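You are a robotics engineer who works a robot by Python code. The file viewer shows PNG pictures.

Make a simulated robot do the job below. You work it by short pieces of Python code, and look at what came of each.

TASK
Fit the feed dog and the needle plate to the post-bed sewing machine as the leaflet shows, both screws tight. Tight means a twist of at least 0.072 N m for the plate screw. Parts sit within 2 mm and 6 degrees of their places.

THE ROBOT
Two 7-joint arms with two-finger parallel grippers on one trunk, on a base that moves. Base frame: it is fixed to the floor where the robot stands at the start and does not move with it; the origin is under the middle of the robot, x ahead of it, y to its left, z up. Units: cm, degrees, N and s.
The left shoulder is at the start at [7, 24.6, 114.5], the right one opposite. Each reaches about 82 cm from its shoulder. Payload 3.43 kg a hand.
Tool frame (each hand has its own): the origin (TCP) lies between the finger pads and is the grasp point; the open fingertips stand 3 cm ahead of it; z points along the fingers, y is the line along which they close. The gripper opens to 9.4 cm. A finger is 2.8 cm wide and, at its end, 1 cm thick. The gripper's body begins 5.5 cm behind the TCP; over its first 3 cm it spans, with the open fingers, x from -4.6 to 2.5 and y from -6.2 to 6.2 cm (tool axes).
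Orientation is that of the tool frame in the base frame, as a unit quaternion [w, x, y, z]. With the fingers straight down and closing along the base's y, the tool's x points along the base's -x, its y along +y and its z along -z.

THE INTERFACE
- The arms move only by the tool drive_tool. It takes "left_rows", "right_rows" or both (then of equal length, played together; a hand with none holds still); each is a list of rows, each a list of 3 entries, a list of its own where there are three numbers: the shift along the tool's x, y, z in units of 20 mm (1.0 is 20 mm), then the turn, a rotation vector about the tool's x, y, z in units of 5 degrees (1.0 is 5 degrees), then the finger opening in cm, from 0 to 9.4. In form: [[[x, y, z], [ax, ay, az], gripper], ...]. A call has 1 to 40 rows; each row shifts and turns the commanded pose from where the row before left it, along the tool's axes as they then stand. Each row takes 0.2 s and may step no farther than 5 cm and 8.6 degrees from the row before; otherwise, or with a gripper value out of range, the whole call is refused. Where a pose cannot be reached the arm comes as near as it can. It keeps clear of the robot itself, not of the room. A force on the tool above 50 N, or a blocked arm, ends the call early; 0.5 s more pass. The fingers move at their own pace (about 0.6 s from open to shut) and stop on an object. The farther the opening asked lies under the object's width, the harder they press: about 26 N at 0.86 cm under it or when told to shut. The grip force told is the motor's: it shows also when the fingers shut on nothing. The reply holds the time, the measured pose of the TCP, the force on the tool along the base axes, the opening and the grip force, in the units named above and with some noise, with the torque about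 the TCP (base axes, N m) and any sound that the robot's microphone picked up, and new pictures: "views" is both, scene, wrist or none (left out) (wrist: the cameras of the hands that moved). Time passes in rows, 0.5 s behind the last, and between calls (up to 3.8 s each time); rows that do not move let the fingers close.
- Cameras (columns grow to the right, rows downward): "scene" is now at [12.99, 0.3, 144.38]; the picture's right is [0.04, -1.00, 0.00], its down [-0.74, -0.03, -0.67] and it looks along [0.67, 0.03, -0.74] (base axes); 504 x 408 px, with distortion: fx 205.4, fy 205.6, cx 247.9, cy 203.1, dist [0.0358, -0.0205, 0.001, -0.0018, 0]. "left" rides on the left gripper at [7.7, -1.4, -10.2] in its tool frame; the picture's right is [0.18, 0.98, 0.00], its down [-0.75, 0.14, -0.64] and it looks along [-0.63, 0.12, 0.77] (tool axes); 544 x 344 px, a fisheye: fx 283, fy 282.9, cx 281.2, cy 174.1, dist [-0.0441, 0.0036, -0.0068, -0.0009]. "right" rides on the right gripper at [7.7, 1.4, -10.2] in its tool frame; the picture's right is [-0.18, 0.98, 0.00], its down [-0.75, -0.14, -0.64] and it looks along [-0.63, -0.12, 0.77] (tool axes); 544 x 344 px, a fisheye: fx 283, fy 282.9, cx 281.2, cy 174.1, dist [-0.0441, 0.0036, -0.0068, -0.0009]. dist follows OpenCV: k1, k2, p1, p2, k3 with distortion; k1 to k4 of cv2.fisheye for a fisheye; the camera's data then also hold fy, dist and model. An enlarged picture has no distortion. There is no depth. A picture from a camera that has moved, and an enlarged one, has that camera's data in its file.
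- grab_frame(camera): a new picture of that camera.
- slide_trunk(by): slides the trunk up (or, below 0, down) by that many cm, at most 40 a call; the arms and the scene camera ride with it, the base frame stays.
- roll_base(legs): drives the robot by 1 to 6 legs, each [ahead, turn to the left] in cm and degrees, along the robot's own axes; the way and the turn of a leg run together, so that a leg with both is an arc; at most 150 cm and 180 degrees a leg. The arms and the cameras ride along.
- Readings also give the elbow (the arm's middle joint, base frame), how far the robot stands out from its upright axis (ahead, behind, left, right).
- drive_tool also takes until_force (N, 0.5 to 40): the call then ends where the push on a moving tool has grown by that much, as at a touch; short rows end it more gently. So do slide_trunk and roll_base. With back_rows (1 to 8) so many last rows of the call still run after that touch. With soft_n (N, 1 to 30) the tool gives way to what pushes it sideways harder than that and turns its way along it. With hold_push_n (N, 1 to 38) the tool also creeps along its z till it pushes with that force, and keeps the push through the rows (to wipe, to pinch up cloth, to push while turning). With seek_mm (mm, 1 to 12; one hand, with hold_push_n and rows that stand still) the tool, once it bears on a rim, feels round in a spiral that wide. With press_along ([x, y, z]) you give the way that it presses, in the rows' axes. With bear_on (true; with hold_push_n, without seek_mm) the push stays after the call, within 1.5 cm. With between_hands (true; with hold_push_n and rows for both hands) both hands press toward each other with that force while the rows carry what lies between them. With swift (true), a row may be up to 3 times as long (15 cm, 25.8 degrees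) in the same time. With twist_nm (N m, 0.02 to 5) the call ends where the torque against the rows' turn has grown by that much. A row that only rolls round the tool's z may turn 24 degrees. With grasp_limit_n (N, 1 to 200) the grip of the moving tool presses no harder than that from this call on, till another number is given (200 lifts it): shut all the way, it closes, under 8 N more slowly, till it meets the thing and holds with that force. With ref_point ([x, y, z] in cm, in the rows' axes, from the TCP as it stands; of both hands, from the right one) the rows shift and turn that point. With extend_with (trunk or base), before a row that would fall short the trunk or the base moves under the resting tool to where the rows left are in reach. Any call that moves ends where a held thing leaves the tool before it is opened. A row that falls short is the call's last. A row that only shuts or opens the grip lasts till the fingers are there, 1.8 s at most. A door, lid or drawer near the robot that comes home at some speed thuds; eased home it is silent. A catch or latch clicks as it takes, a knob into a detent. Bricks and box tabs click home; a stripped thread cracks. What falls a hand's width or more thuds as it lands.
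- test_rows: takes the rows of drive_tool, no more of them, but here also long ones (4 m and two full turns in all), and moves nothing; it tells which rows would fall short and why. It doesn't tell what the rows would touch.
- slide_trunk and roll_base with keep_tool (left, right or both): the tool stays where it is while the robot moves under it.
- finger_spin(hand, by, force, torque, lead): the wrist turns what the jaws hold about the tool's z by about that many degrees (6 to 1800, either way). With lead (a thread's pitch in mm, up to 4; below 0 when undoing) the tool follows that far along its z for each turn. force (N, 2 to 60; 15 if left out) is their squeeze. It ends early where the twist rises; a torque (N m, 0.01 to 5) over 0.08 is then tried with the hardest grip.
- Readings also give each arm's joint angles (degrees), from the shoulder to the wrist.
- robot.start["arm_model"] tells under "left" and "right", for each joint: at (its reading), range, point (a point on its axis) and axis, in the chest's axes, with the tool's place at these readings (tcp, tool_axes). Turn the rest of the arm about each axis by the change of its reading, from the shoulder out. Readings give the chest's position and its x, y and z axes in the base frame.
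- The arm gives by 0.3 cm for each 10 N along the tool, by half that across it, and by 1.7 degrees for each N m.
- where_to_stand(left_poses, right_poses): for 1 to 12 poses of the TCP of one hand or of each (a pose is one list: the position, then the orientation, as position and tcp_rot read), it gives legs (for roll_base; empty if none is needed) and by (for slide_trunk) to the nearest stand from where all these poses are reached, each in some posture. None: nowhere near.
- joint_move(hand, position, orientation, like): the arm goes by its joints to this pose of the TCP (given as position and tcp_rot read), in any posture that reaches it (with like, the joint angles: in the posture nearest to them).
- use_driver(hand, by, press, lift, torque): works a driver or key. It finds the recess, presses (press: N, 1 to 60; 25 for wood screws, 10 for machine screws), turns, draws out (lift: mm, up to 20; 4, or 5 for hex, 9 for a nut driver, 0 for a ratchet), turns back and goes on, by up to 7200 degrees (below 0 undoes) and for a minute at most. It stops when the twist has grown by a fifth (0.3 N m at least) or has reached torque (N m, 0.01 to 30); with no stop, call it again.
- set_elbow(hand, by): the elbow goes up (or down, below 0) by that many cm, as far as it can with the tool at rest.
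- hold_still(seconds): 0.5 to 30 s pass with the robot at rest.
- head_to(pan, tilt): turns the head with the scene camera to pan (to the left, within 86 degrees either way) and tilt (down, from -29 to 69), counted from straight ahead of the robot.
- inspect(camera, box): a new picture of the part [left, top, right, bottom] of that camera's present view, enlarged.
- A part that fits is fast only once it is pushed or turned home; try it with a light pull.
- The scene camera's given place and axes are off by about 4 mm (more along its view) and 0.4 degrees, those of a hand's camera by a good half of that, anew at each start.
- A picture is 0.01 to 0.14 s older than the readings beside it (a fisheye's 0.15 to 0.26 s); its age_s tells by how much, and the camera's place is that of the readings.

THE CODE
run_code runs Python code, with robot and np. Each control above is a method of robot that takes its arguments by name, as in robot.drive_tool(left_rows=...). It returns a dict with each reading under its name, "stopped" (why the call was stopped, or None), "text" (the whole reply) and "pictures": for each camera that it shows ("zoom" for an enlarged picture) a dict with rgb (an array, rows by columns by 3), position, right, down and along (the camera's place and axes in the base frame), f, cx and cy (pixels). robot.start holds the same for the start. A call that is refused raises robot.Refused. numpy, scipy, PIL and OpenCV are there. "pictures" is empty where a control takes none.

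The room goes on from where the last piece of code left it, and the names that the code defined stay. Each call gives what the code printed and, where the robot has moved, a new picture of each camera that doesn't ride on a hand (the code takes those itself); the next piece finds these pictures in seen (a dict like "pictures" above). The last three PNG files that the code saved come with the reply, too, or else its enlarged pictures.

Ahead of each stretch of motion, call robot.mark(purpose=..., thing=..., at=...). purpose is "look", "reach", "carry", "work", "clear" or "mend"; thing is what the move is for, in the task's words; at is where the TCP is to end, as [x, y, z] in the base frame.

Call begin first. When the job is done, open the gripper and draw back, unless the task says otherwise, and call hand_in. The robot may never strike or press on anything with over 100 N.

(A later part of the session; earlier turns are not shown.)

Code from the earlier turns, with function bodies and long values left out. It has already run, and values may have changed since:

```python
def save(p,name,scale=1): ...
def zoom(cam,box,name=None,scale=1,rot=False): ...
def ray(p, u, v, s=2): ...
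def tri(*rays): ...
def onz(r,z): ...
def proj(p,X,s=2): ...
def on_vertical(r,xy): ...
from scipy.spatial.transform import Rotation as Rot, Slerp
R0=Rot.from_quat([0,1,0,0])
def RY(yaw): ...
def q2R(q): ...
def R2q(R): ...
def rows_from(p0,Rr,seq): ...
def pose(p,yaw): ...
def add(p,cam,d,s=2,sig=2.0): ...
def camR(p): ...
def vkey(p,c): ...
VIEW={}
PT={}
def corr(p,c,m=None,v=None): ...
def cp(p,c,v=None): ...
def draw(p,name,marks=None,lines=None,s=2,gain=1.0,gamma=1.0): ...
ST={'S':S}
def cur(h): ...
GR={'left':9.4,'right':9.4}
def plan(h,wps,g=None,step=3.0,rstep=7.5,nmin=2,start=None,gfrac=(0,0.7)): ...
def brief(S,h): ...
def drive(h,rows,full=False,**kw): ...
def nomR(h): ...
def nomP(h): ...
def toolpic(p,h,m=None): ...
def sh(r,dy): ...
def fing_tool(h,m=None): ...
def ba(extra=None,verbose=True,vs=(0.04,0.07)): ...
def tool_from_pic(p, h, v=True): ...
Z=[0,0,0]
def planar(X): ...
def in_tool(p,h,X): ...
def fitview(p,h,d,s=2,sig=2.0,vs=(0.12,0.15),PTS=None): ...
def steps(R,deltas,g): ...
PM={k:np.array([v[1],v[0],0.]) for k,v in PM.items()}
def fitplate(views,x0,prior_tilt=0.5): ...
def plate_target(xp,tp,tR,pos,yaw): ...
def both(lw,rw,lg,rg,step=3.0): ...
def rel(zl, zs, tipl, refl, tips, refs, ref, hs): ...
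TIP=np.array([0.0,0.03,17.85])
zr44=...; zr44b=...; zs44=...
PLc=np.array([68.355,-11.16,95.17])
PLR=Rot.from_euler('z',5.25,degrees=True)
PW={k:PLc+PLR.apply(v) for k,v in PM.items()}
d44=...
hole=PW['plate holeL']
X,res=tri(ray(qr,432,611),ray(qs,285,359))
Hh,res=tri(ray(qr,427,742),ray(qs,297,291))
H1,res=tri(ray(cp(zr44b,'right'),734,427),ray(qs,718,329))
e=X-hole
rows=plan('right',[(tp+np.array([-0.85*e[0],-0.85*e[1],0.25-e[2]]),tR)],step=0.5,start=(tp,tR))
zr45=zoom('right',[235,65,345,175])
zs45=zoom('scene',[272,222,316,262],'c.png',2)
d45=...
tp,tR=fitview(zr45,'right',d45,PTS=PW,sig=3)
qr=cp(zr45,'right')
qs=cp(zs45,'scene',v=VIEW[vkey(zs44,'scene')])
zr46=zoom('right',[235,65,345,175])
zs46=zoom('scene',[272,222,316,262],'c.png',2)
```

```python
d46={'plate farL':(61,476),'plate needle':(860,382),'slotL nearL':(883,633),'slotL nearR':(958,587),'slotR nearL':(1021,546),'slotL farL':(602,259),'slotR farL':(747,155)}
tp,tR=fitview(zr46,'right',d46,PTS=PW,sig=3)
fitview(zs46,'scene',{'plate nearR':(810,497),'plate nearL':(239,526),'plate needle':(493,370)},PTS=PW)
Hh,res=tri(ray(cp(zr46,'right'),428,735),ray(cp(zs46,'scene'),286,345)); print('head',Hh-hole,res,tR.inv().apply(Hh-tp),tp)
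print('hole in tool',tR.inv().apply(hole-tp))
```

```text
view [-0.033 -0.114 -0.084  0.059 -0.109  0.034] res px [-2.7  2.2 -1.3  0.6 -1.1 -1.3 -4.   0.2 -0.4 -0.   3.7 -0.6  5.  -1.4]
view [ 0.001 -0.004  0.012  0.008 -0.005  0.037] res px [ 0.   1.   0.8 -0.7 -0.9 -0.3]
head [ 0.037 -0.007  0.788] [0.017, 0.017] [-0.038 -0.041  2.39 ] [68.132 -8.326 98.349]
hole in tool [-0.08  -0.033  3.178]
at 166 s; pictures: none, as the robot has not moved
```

```python
robot.mark(purpose='work',thing='second plate screw',at=[68.1,-8.3,98.3])
S=robot.finger_spin(hand='right',by=360,force=8,lead=0.75); ST['S']=S; GR['right']=S['right_width']
print([l for l in S['text'].split('\n') if not l.startswith(('left_','chest','head','stands','robot x','trunk'))]); brief(S,'right')
zr47=zoom('right',[235,65,345,175]); draw(zr47,'a.png',gamma=0.8)
zs47=zoom('scene',[272,222,316,262],'c.png',2)
```

```text
['t: 190.1', 'right_position: [68.07, -8.39, 98.4]', 'right_tcp_rot: [0.002, 0.982, -0.191, 0.004]', 'right_contact_force: [0.5, 1.1, 0.4]', 'right_mean force: [-0.23, -0.35, 0.16]', 'right_ft_torque: [0.02, 0.01, -0.02]', 'right_width: 1.52', 'right_grip_force: 0.1', 'right_joint angles: [116.8, 32.8, 66.8, 110.3, 81.6, 90.1, 66.0]', 'right_elbow: [54.43, -38.08, 124.77]', 'fingers rolled: 360.0', 'strokes: 4']
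right t 190.1 pos [68.07, -8.39, 98.4] rpy [  0.14   0.49 157.99] F [0.5, 1.1, 0.4] T [0.02, 0.01, -0.02] w 1.52 gf 0.1 stopped None J [116.8, 32.8, 66.8, 110.3, 81.6, 90.1, 66.0] chest [23.81, -0.05, 114.31]
at 190 s; pictures: scene, a.png, c.png
```

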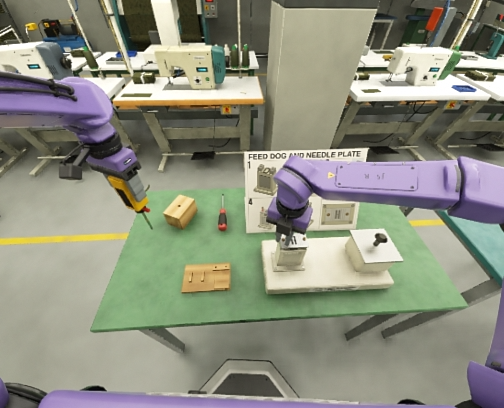

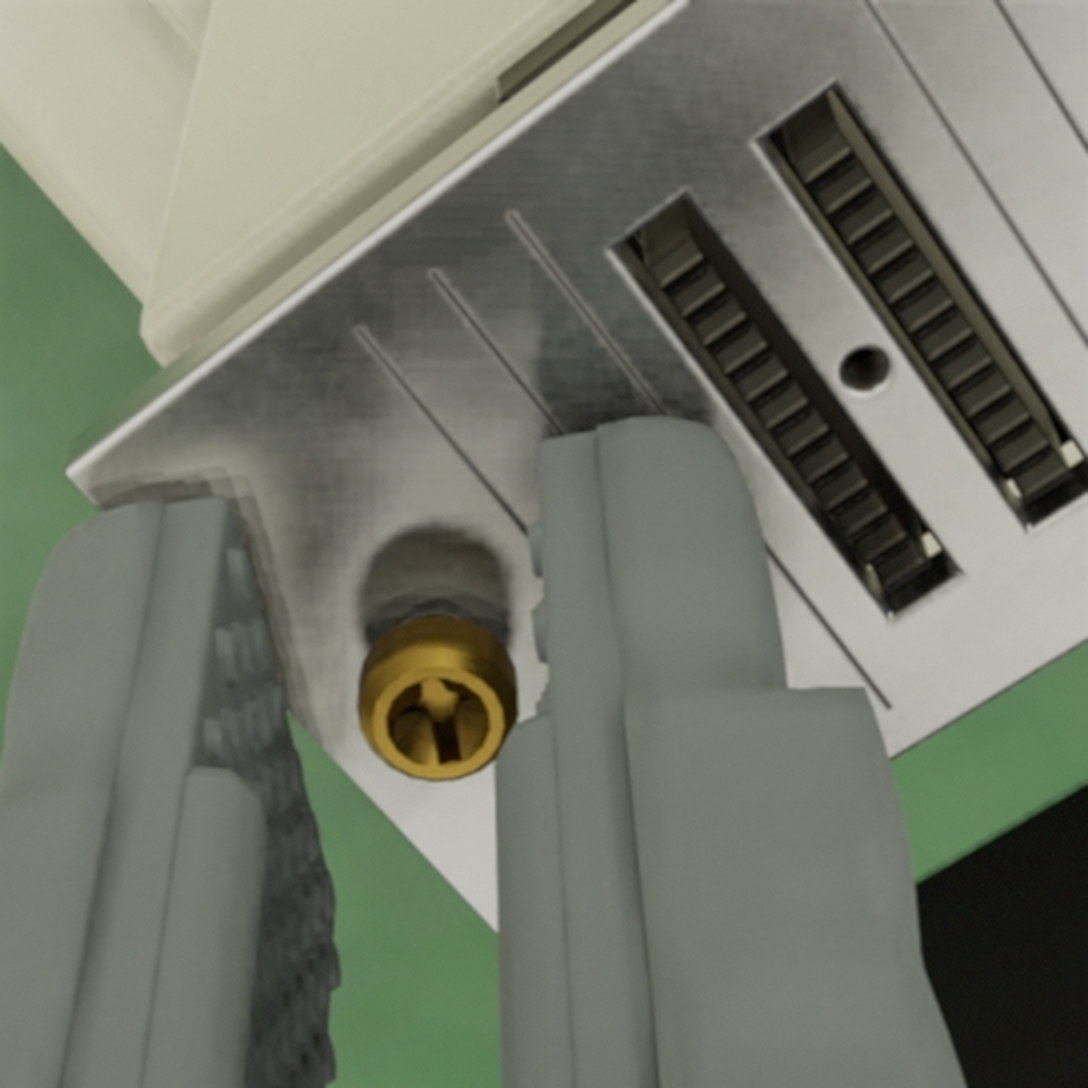

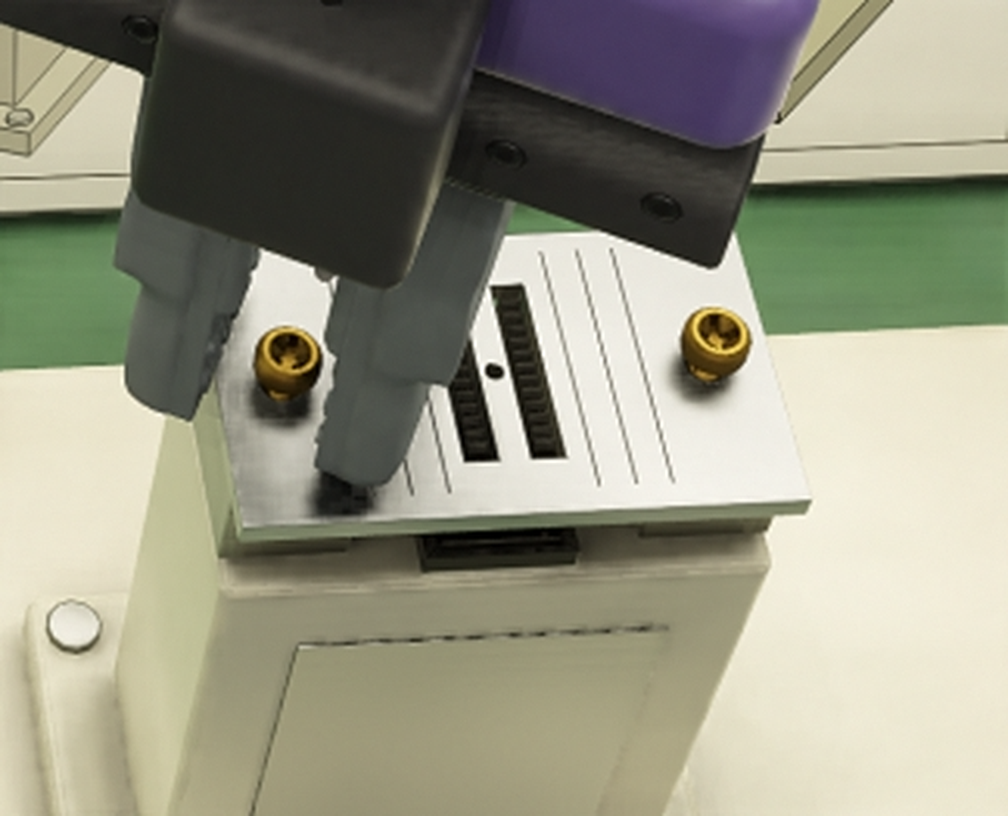

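```python
d47={'plate farL':(65,472),'plate needle':(865,369),'slotL nearL':(891,620),'slotL nearR':(965,573),'slotR nearL':(1028,532),'slotL farL':(606,249),'slotR farL':(750,142)}
tp,tR=fitview(zr47,'right',d47,PTS=PW,sig=3)
fitview(zs47,'scene',{'plate nearR':(812,498),'plate nearL':(241,527),'plate needle':(495,371)},PTS=PW)
H2,res=tri(ray(cp(zr47,'right'),437,720),ray(cp(zs47,'scene'),289,347)); print('head L',H2,H2-hole,res,'head R',H1)
Rd=RY(-20.2)
tgt=H2+[0,0,1.0]-Rd.apply(TIP)
rw=[((68.1,-8.5,100.5),RY(158)),((68.8,-14,106.5),RY(158)),((72,-35,112),RY(158))]
lw=[((72.5,27,112),Rd),((70,8,117.3),Rd),((68.5,-4,117),Rd),(tgt,Rd)]
lr=plan('left',lw,g=0,step=3.0); rr=plan('right',rw,g=1.6,step=3.3)
lr=[[Z,Z,0]]*1+lr
rr=rr+[[Z,Z,1.6]]*(len(lr)-len(rr))
t=robot.test_rows(left_rows=lr,right_rows=rr)['text']; print(len(lr),len(rr),t)
if t.startswith('every'):
    robot.mark(purpose='reach',thing='left plate screw, with the electric screwdriver',at=[float(x) for x in np.round(tgt,1)])
    S=robot.drive_tool(left_rows=lr,right_rows=rr); ST['S']=S; GR.update(left=0,right=1.6); brief(S,'left'); brief(S,'right')
    zl48=zoom('left',[240,25,310,85]); draw(zl48,'a.png',gamma=1.1)
    r=robot.grab_frame(camera='right'); save(r['pictures']['right'],'b.png',2)
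    zs48=zoom('scene',[272,222,316,262],'c.png',2)
```

```text
view [ 0.037 -0.015 -0.12   0.011 -0.082  0.069] res px [-2.2  2.3 -1.1  0.4 -1.6 -0.2 -3.7  1.2 -0.3  0.   3.3 -1.7  5.  -1.8]
view [-0.005 -0.004  0.007  0.008 -0.011  0.04 ] res px [ 0.2  1.1  0.7 -0.7 -0.9 -0.4]
head L [68.14  -8.294 95.914] [ 0.05  -0.027  0.744] [0.015, 0.015] head R [ 68.669 -14.088  95.895]
17 17 every row is in reach
left t 194.1 pos [67.96, -8.23, 114.86] rpy [  0.06  -0.34 -20.39] F [-0.8, -0.6, -2.7] T [-0.01, 0.01, -0.03] w 4.62 gf 25.4 stopped None J [151.2, -10.9, 47.9, 75.0, 13.0, -92.9, 57.8] chest [23.96, 0.02, 114.31]
right t 194.1 pos [72.02, -35.05, 111.75] rpy [ -0.09  -0.13 157.99] F [0.4, -0.3, -0.1] T [-0.04, 0.0, -0.02] w 1.52 gf 0.1 stopped None J [143.8, 61.4, 50.0, 98.0, 74.1, 118.6, 11.0] chest [23.96, 0.02, 114.31]
at 194 s; pictures: scene, a.png, b.png, c.png
```

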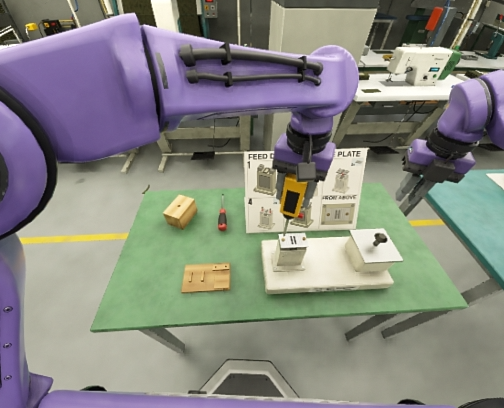

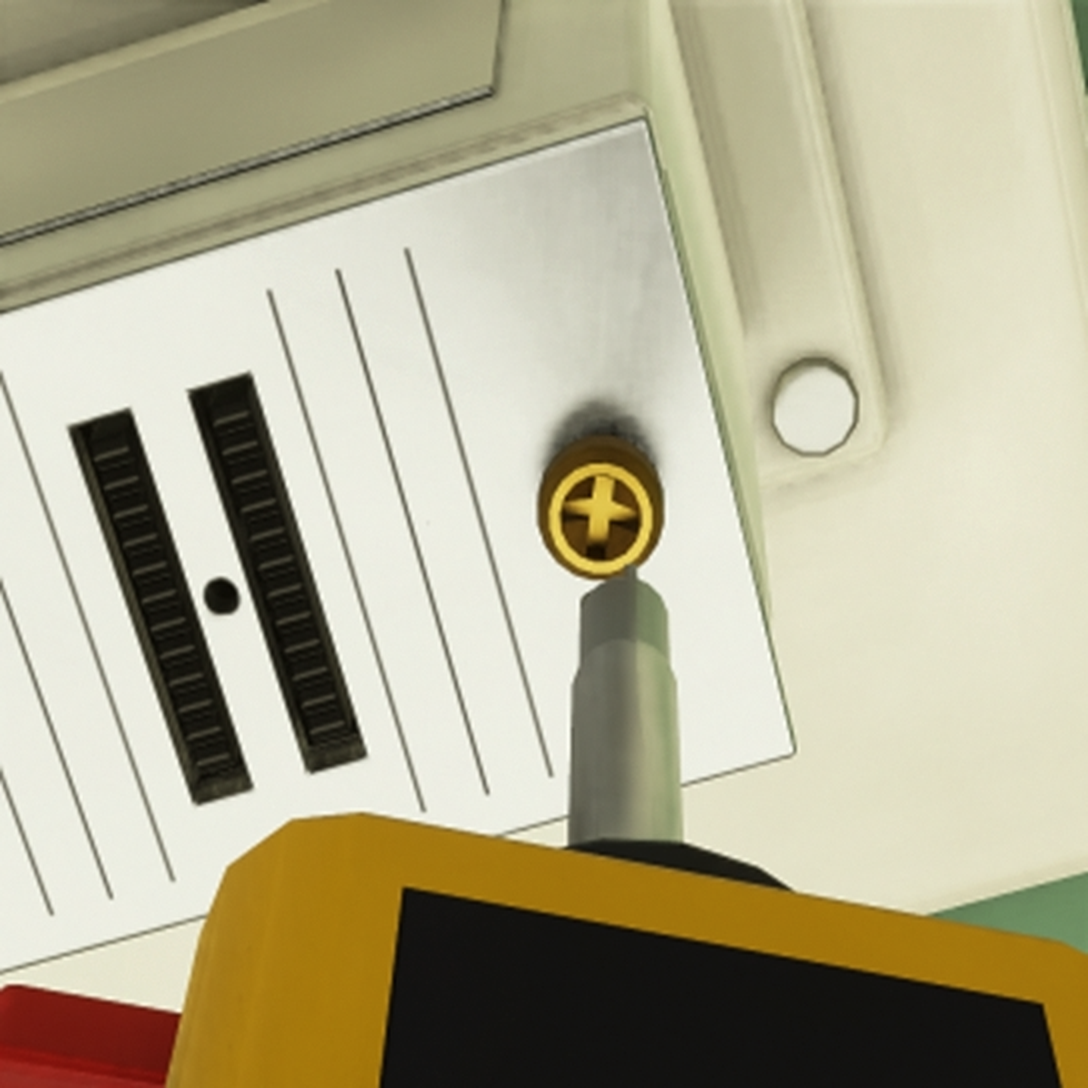

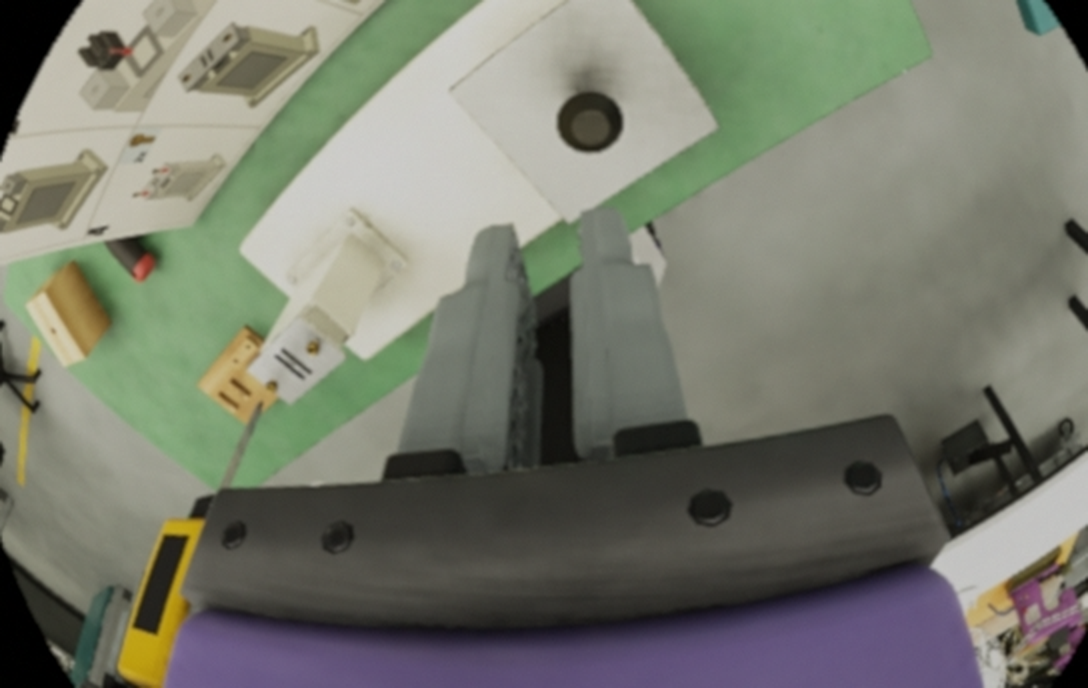

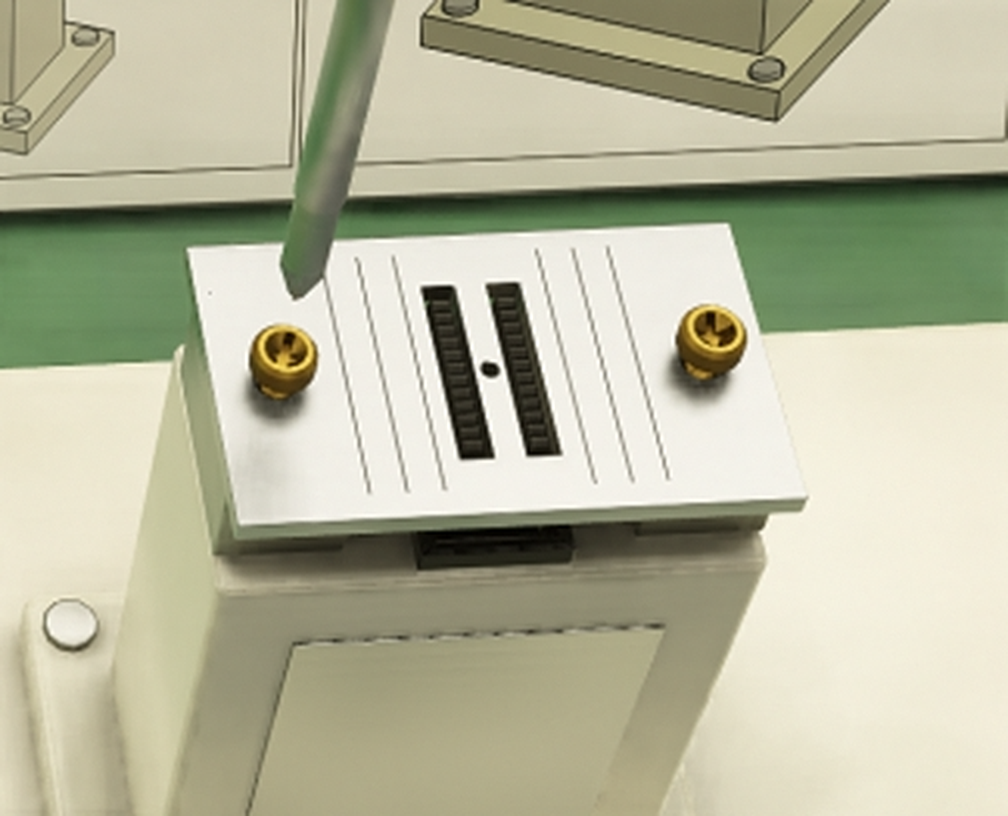

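```python
RBOX=[120,160,175,210]
zr48=zoom('right',RBOX); draw(zr48,'b.png',gamma=0.9)
rel(zl48,zs48,(625,579),(601,519),(298,294),(285,346),H2,(0.8,1.0,1.2,1.4))
```

```text
h 0.8 [0.196 0.137] [ 0.303 -0.092]
h 1.0 [0.14  0.147] [ 0.172 -0.056]
h 1.2 [0.084 0.157] [ 0.04  -0.019]
h 1.4 [0.028 0.167] [-0.091  0.018]
at 194 s; pictures: b.png
```

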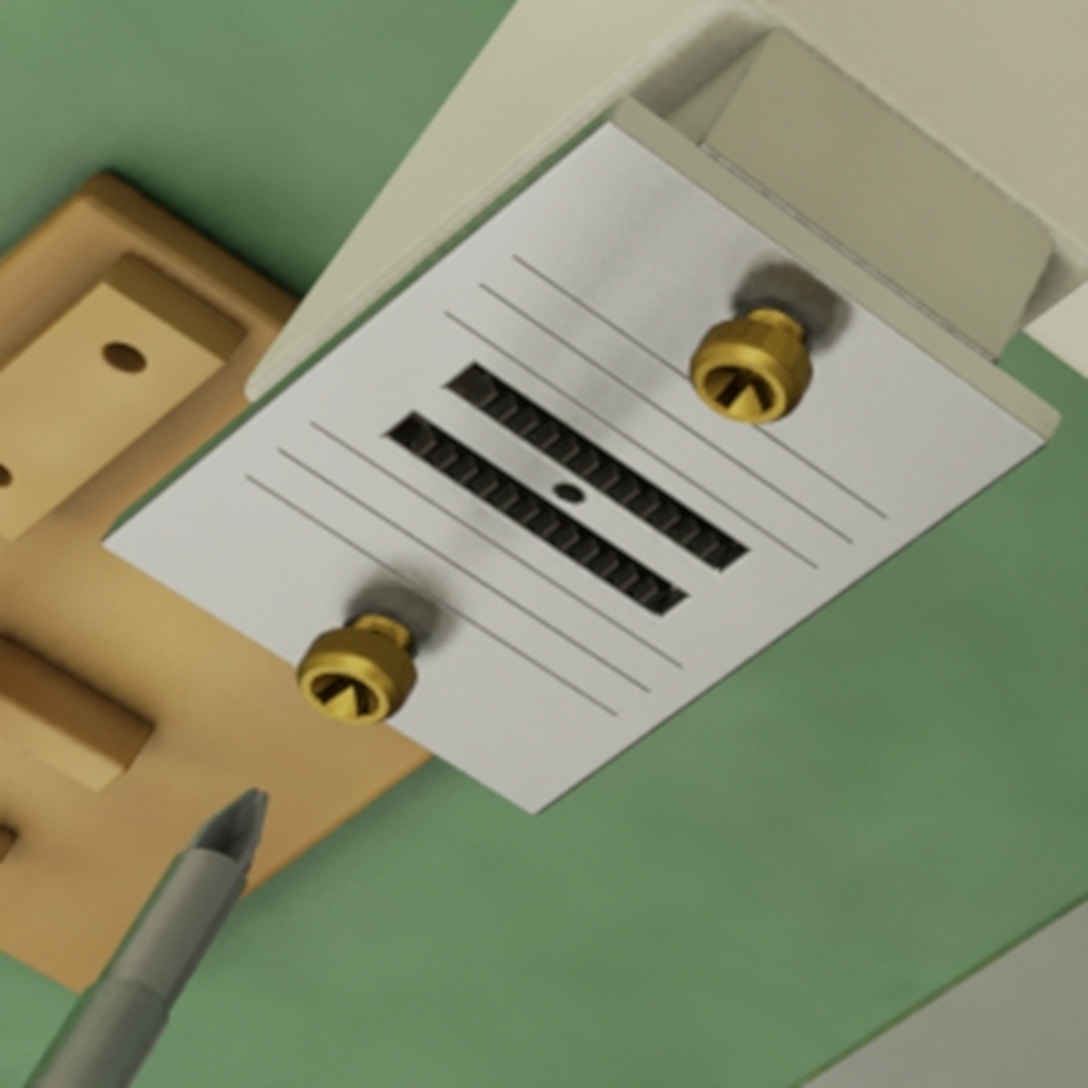

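```python
zl48=zoom('left',[240,25,310,85]); draw(zl48,'a.png',gamma=1.1)
zs48=zoom('scene',[272,222,316,262],'c.png',2)
zr48=zoom('right',RBOX); draw(zr48,'b.png',gamma=0.9)
```

```text
at 194 s; pictures: a.png, c.png, b.png
```

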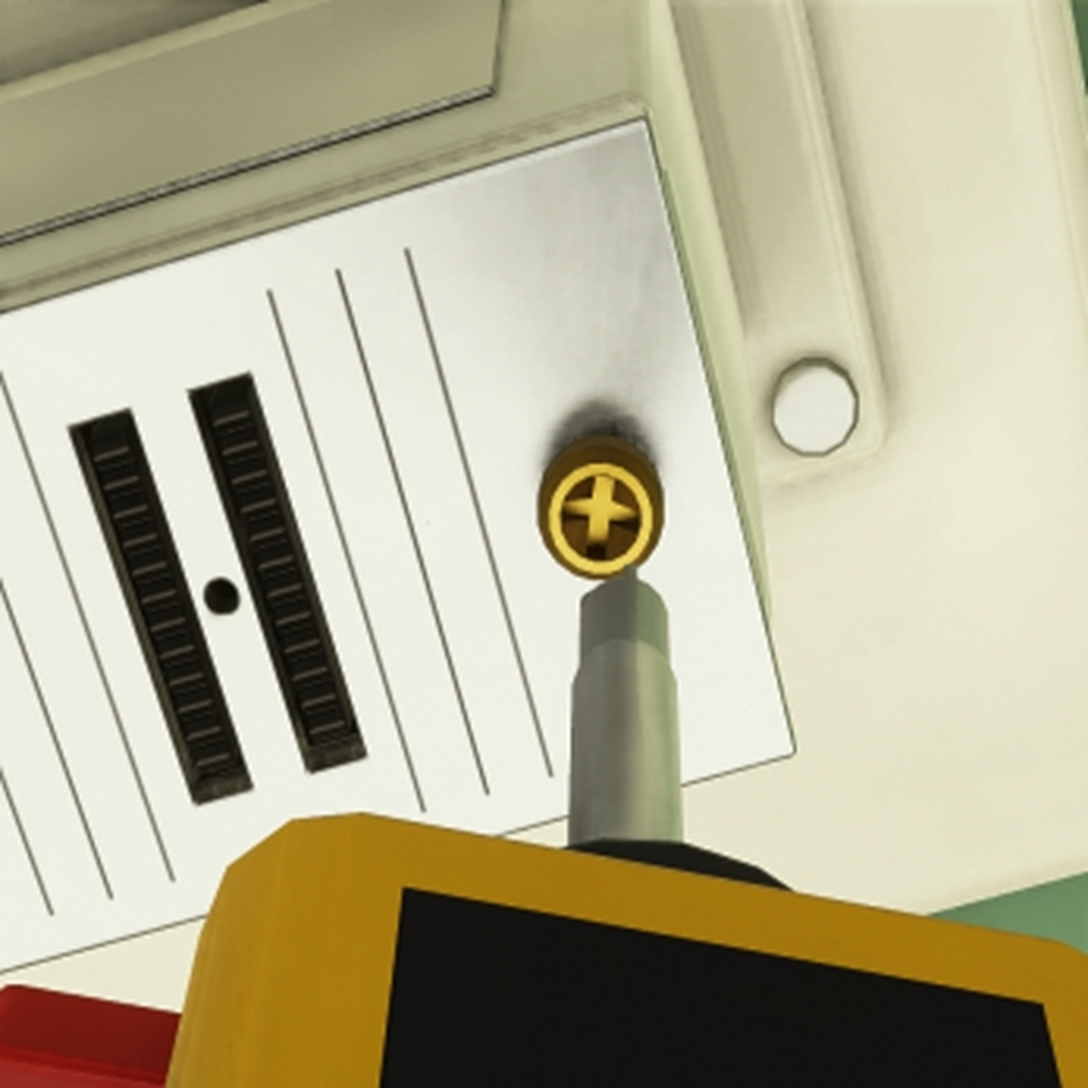

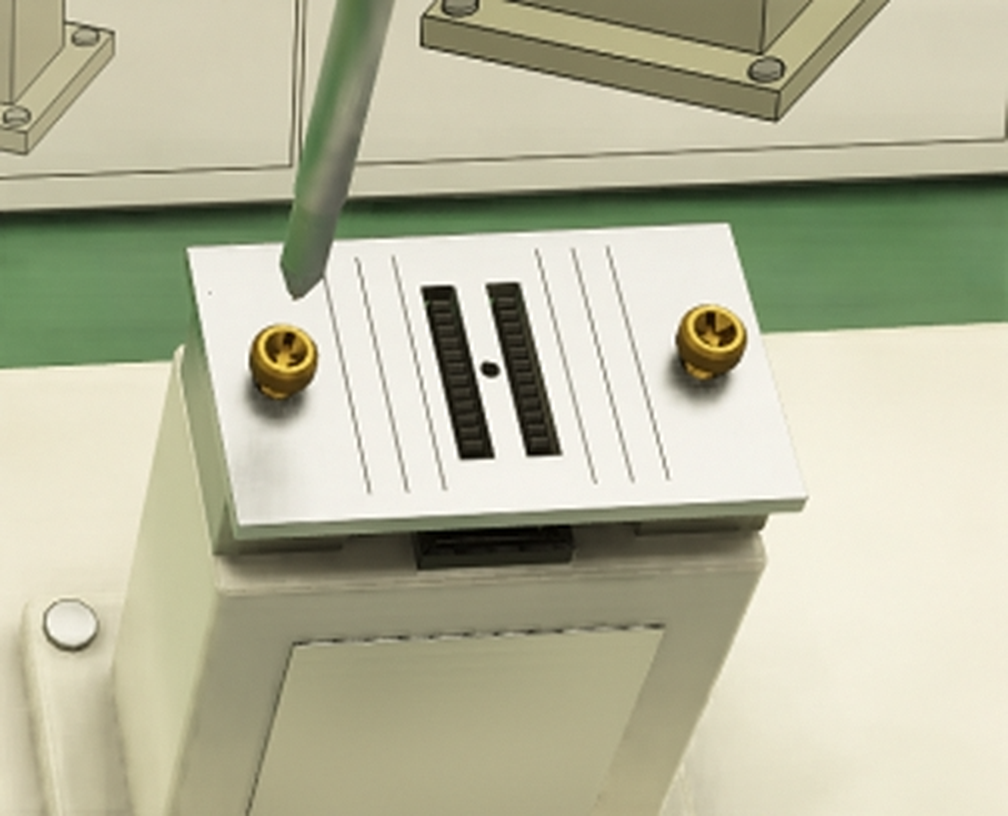

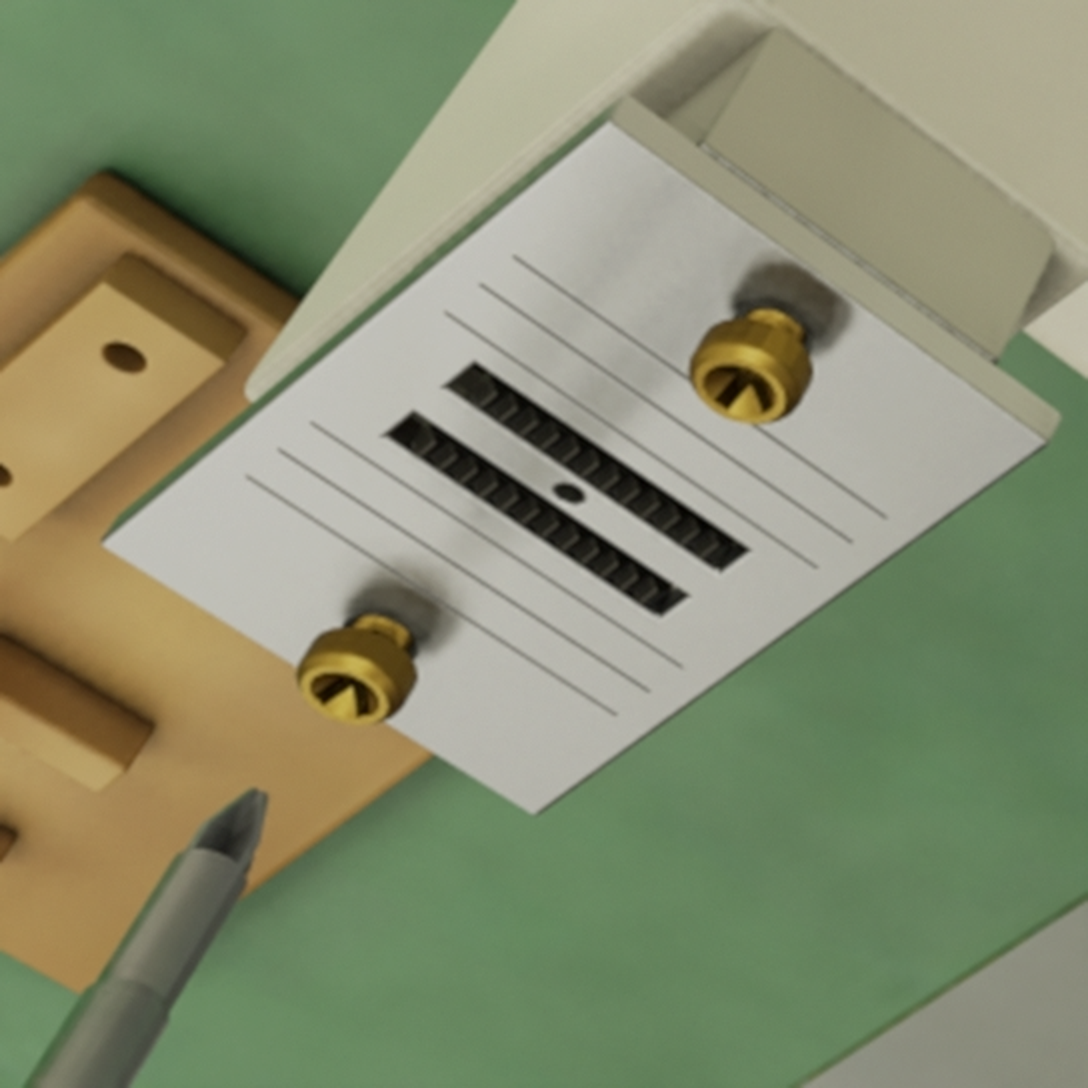

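```python
print(zl48['age_s'],zs48['age_s'],zr48['age_s'])
S=robot.hold_still(seconds=0.5); ST['S']=S; brief(S,'left')
zl48=zoom('left',[240,25,310,85]); draw(zl48,'a.png',gamma=1.1)
zs48=zoom('scene',[272,222,316,262],'c.png',2)
zr48=zoom('right',RBOX); draw(zr48,'b.png',gamma=0.9)
```

```text
0.198 0.044 0.204
left t 194.6 pos [67.96, -8.22, 114.83] rpy [  0.06  -0.34 -20.39] F [0.7, 0.7, -2.6] T [0.01, 0.0, 0.02] w 4.62 gf 26.1 stopped None J [151.2, -10.9, 47.9, 75.0, 13.0, -92.8, 57.7] chest [23.97, 0.02, 114.31]
at 195 s; pictures: scene, a.png, c.png, b.png
```

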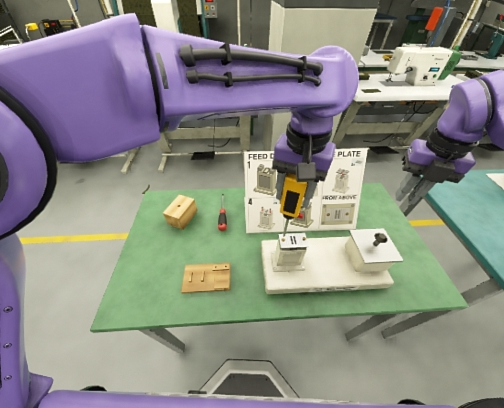

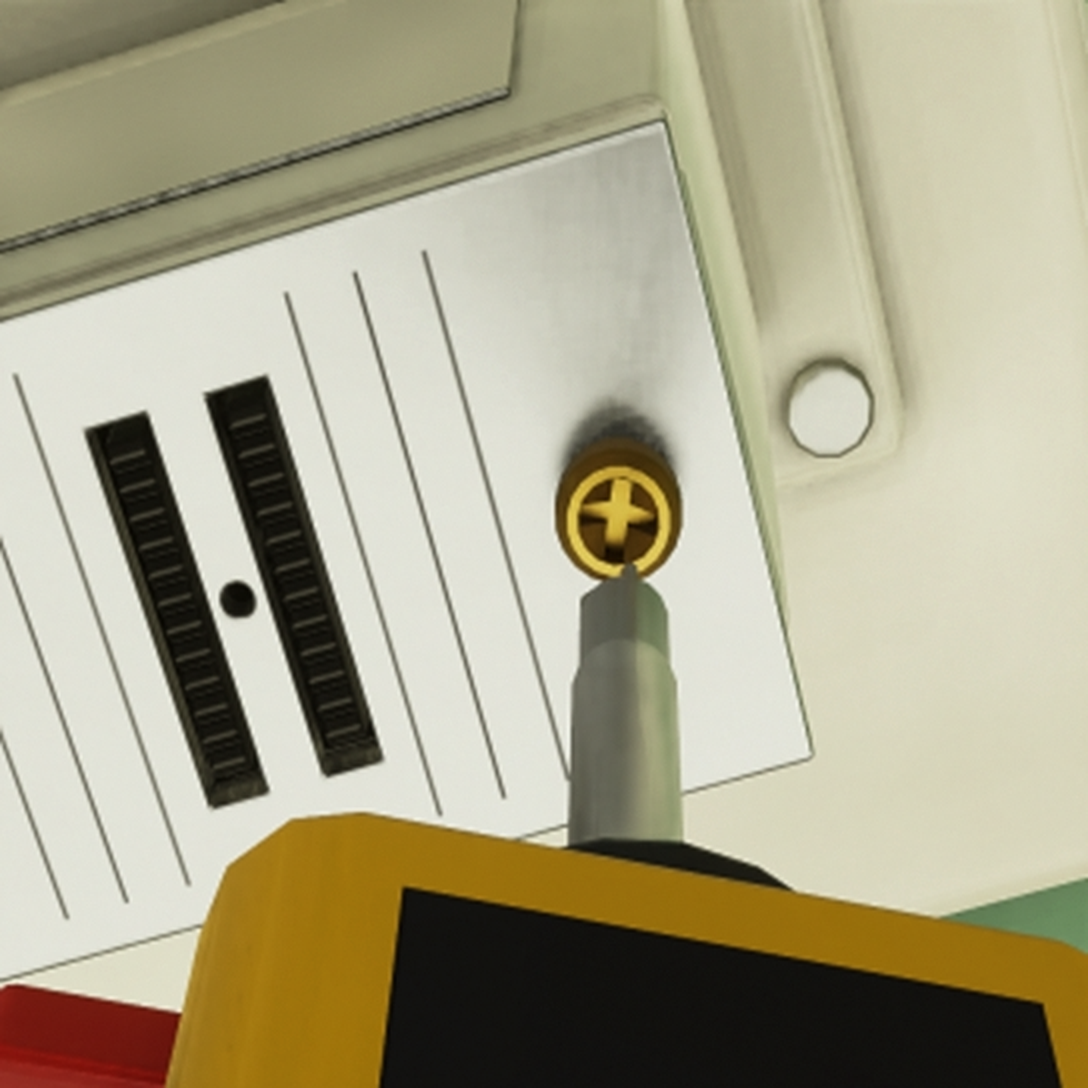

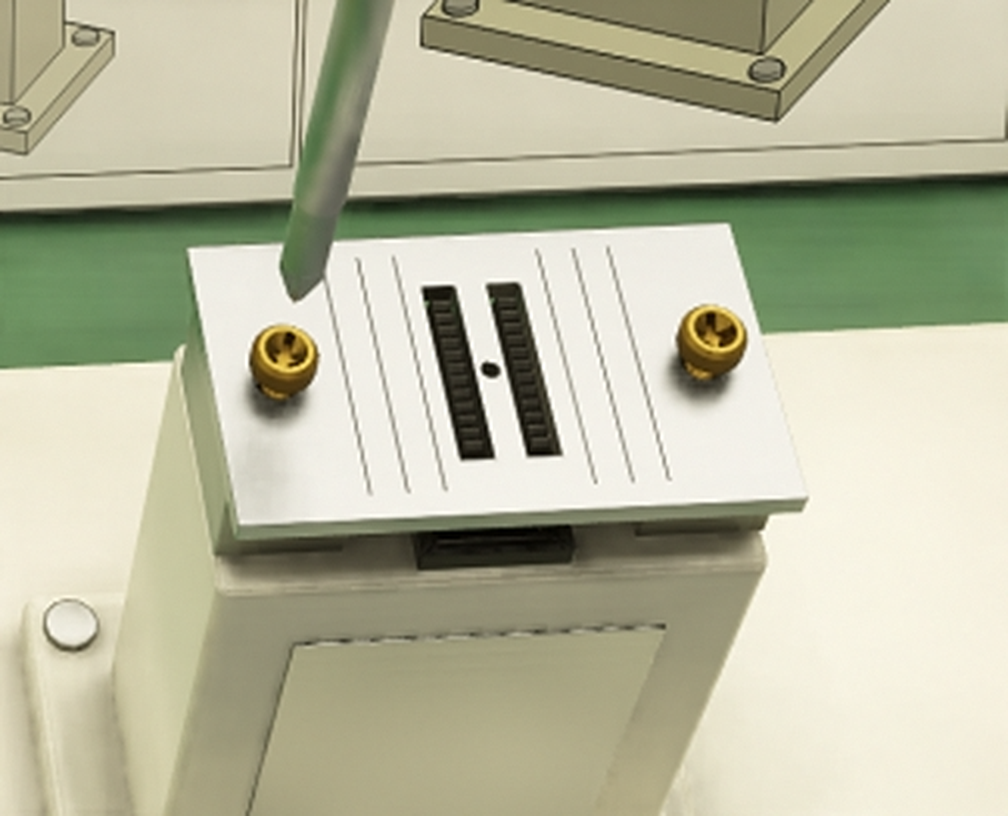

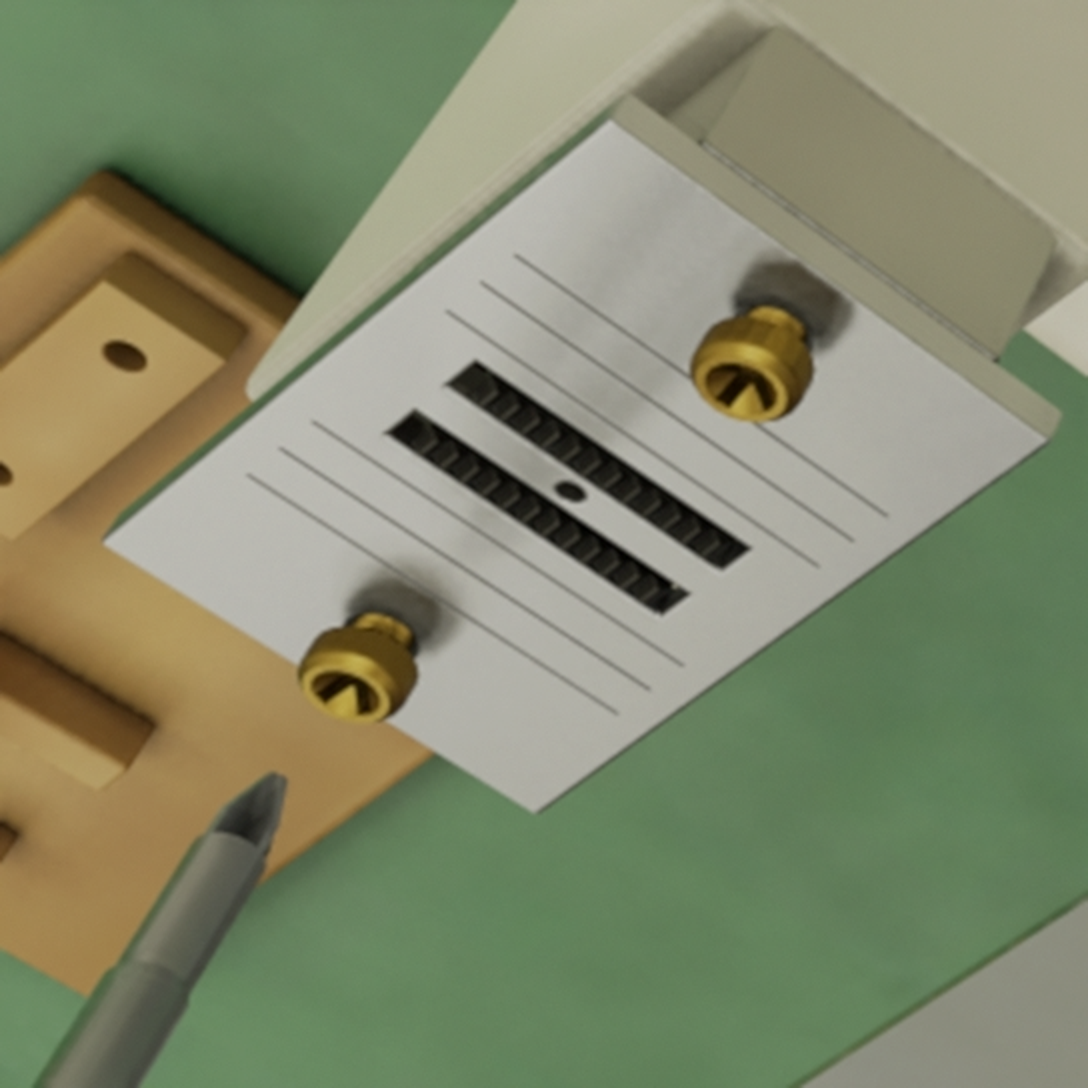

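```python
def rel3(views,ref):
    rs=[]
    for z,c,t,r in views:
        q=cp(z,c); o,d=ray(q,*r); off=(ref-o)-d*((ref-o)@d); o2,d2=ray(q,*t); rs.append((o2+off,d2))
    X,res=tri(*rs); print('offset',X-ref,res); return X-ref
e=rel3([(zl48,'left',(625,579),(619,521)),(zs48,'scene',(297,296),(285,346)),(zr48,'right',(279,778),(347,691))],H2)
tp,tR=cur('left')
S=drive('left',steps(tR,[[-e[0]*.6,-e[1]*.6,(0.5-e[2])*.6],[-e[0]*.4,-e[1]*.4,(0.5-e[2])*.4],[0,0,0],[0,0,0]],0))
zl49=zoom('left',[240,25,310,85]); draw(zl49,'a.png',gamma=1.1)
zs49=zoom('scene',[272,222,316,262],'c.png',2)
zr49=zoom('right',RBOX); draw(zr49,'b.png',gamma=0.9)
```

```text
offset [0.075 0.011 1.124] [0.02, 0.032, 0.019]
left t 195.4 pos [67.98, -8.29, 114.37] rpy [  0.06  -0.34 -20.39] F [0.4, 0.1, -3.5] T [-0.01, -0.03, 0.03] w 4.62 gf 26.0 stopped None J [151.2, -11.0, 47.8, 75.7, 12.6, -91.7, 57.4] chest [23.97, 0.03, 114.31]
  > left joints allow a turn about the tool's z of: [300.0, -30.0]
at 195 s; pictures: scene, a.png, c.png, b.png
```

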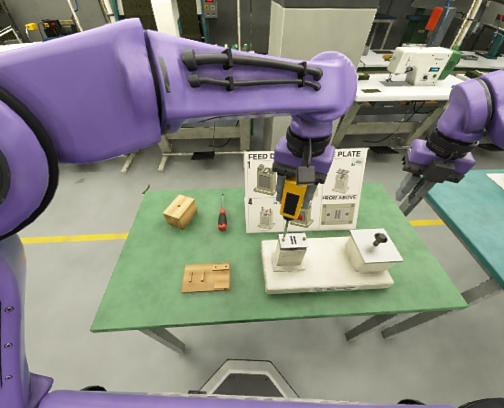

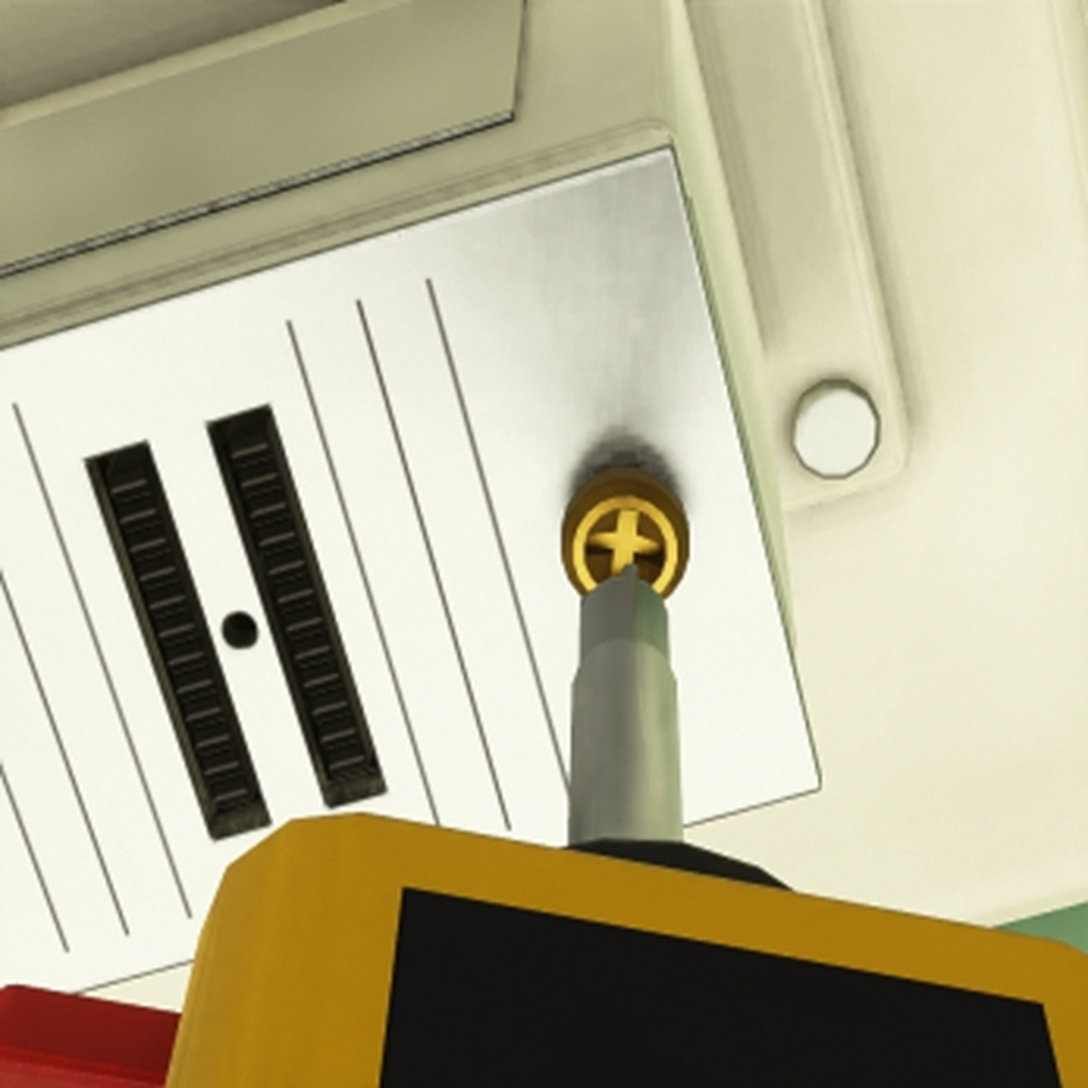

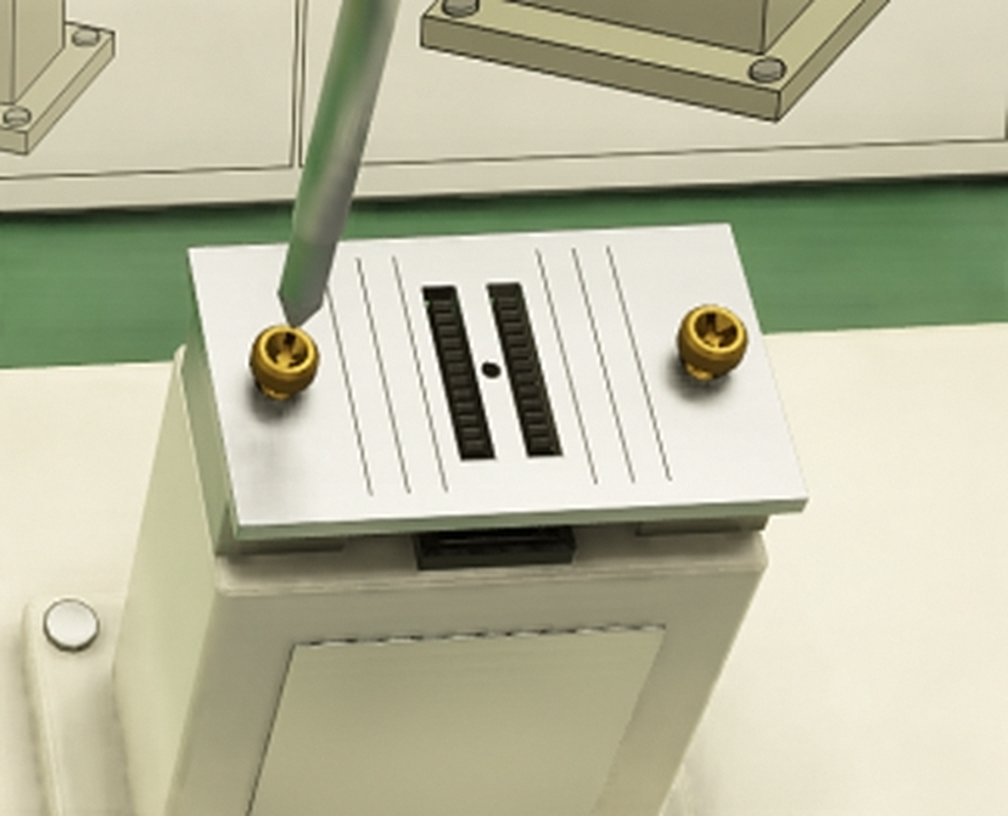

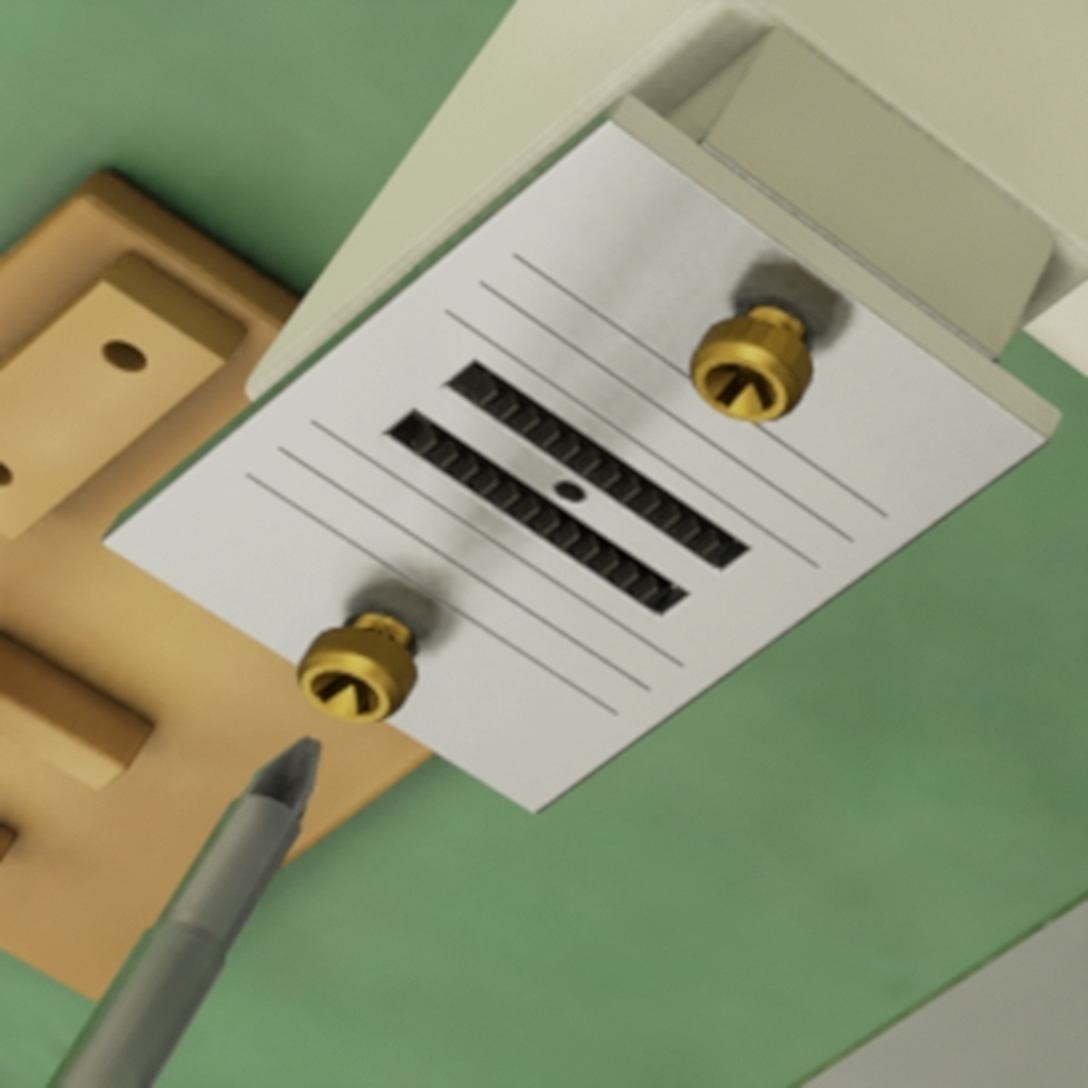

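```python
e=rel3([(zl49,'left',(625,579),(625,551)),(zs49,'scene',(294,323),(286,347)),(zr49,'right',(311,742),(346,691))],H2)
robot.mark(purpose='work',thing='left plate screw',at=[68.0,-8.3,113.5])
S=robot.use_driver(hand='left',by=3600,press=10,lift=4,torque=0.15); ST['S']=S
print([l for l in S['text'].split('\n') if not l.startswith(('right_','chest','head','stands','robot x','trunk'))]); brief(S,'left')
zl50=zoom('left',[240,25,310,85]); draw(zl50,'a.png',gamma=1.1)
zs50=zoom('scene',[272,222,316,262],'c.png',2)
zr50=zoom('right',RBOX); draw(zr50,'b.png',gamma=0.9)
```

```text
offset [ 0.001 -0.005  0.632] [0.005, 0.031, 0.026]
['t: 222.8', 'left_position: [68.01, -8.42, 112.65]', 'left_tcp_rot: [0.0, 0.176, 0.984, 0.001]', 'left_contact_force: [0.6, 0.4, -5.9]', 'left_ft_torque: [-0.06, -0.02, 0.08]', 'left_width: 4.62', 'left_grip_force: 25.6', 'left_joint angles: [149.9, -11.1, 47.9, 76.8, 10.8, -89.7, 57.3]', 'left_elbow: [46.69, 17.07, 137.54]', 'turned: 0.0', 'stopped: the bit climbs out: the screw is home, or wants a harder push']
left t 222.8 pos [68.01, -8.42, 112.65] rpy [  0.11   0.02 -20.28] F [0.6, 0.4, -5.9] T [-0.06, -0.02, 0.08] w 4.62 gf 25.6 stopped the bit climbs out: the screw is home, or wants a harder push J [149.9, -11.1, 47.9, 76.8, 10.8, -89.7, 57.3] chest [23.86, -0.07, 114.2]
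at 223 s; pictures: scene, a.png, c.png, b.png
```

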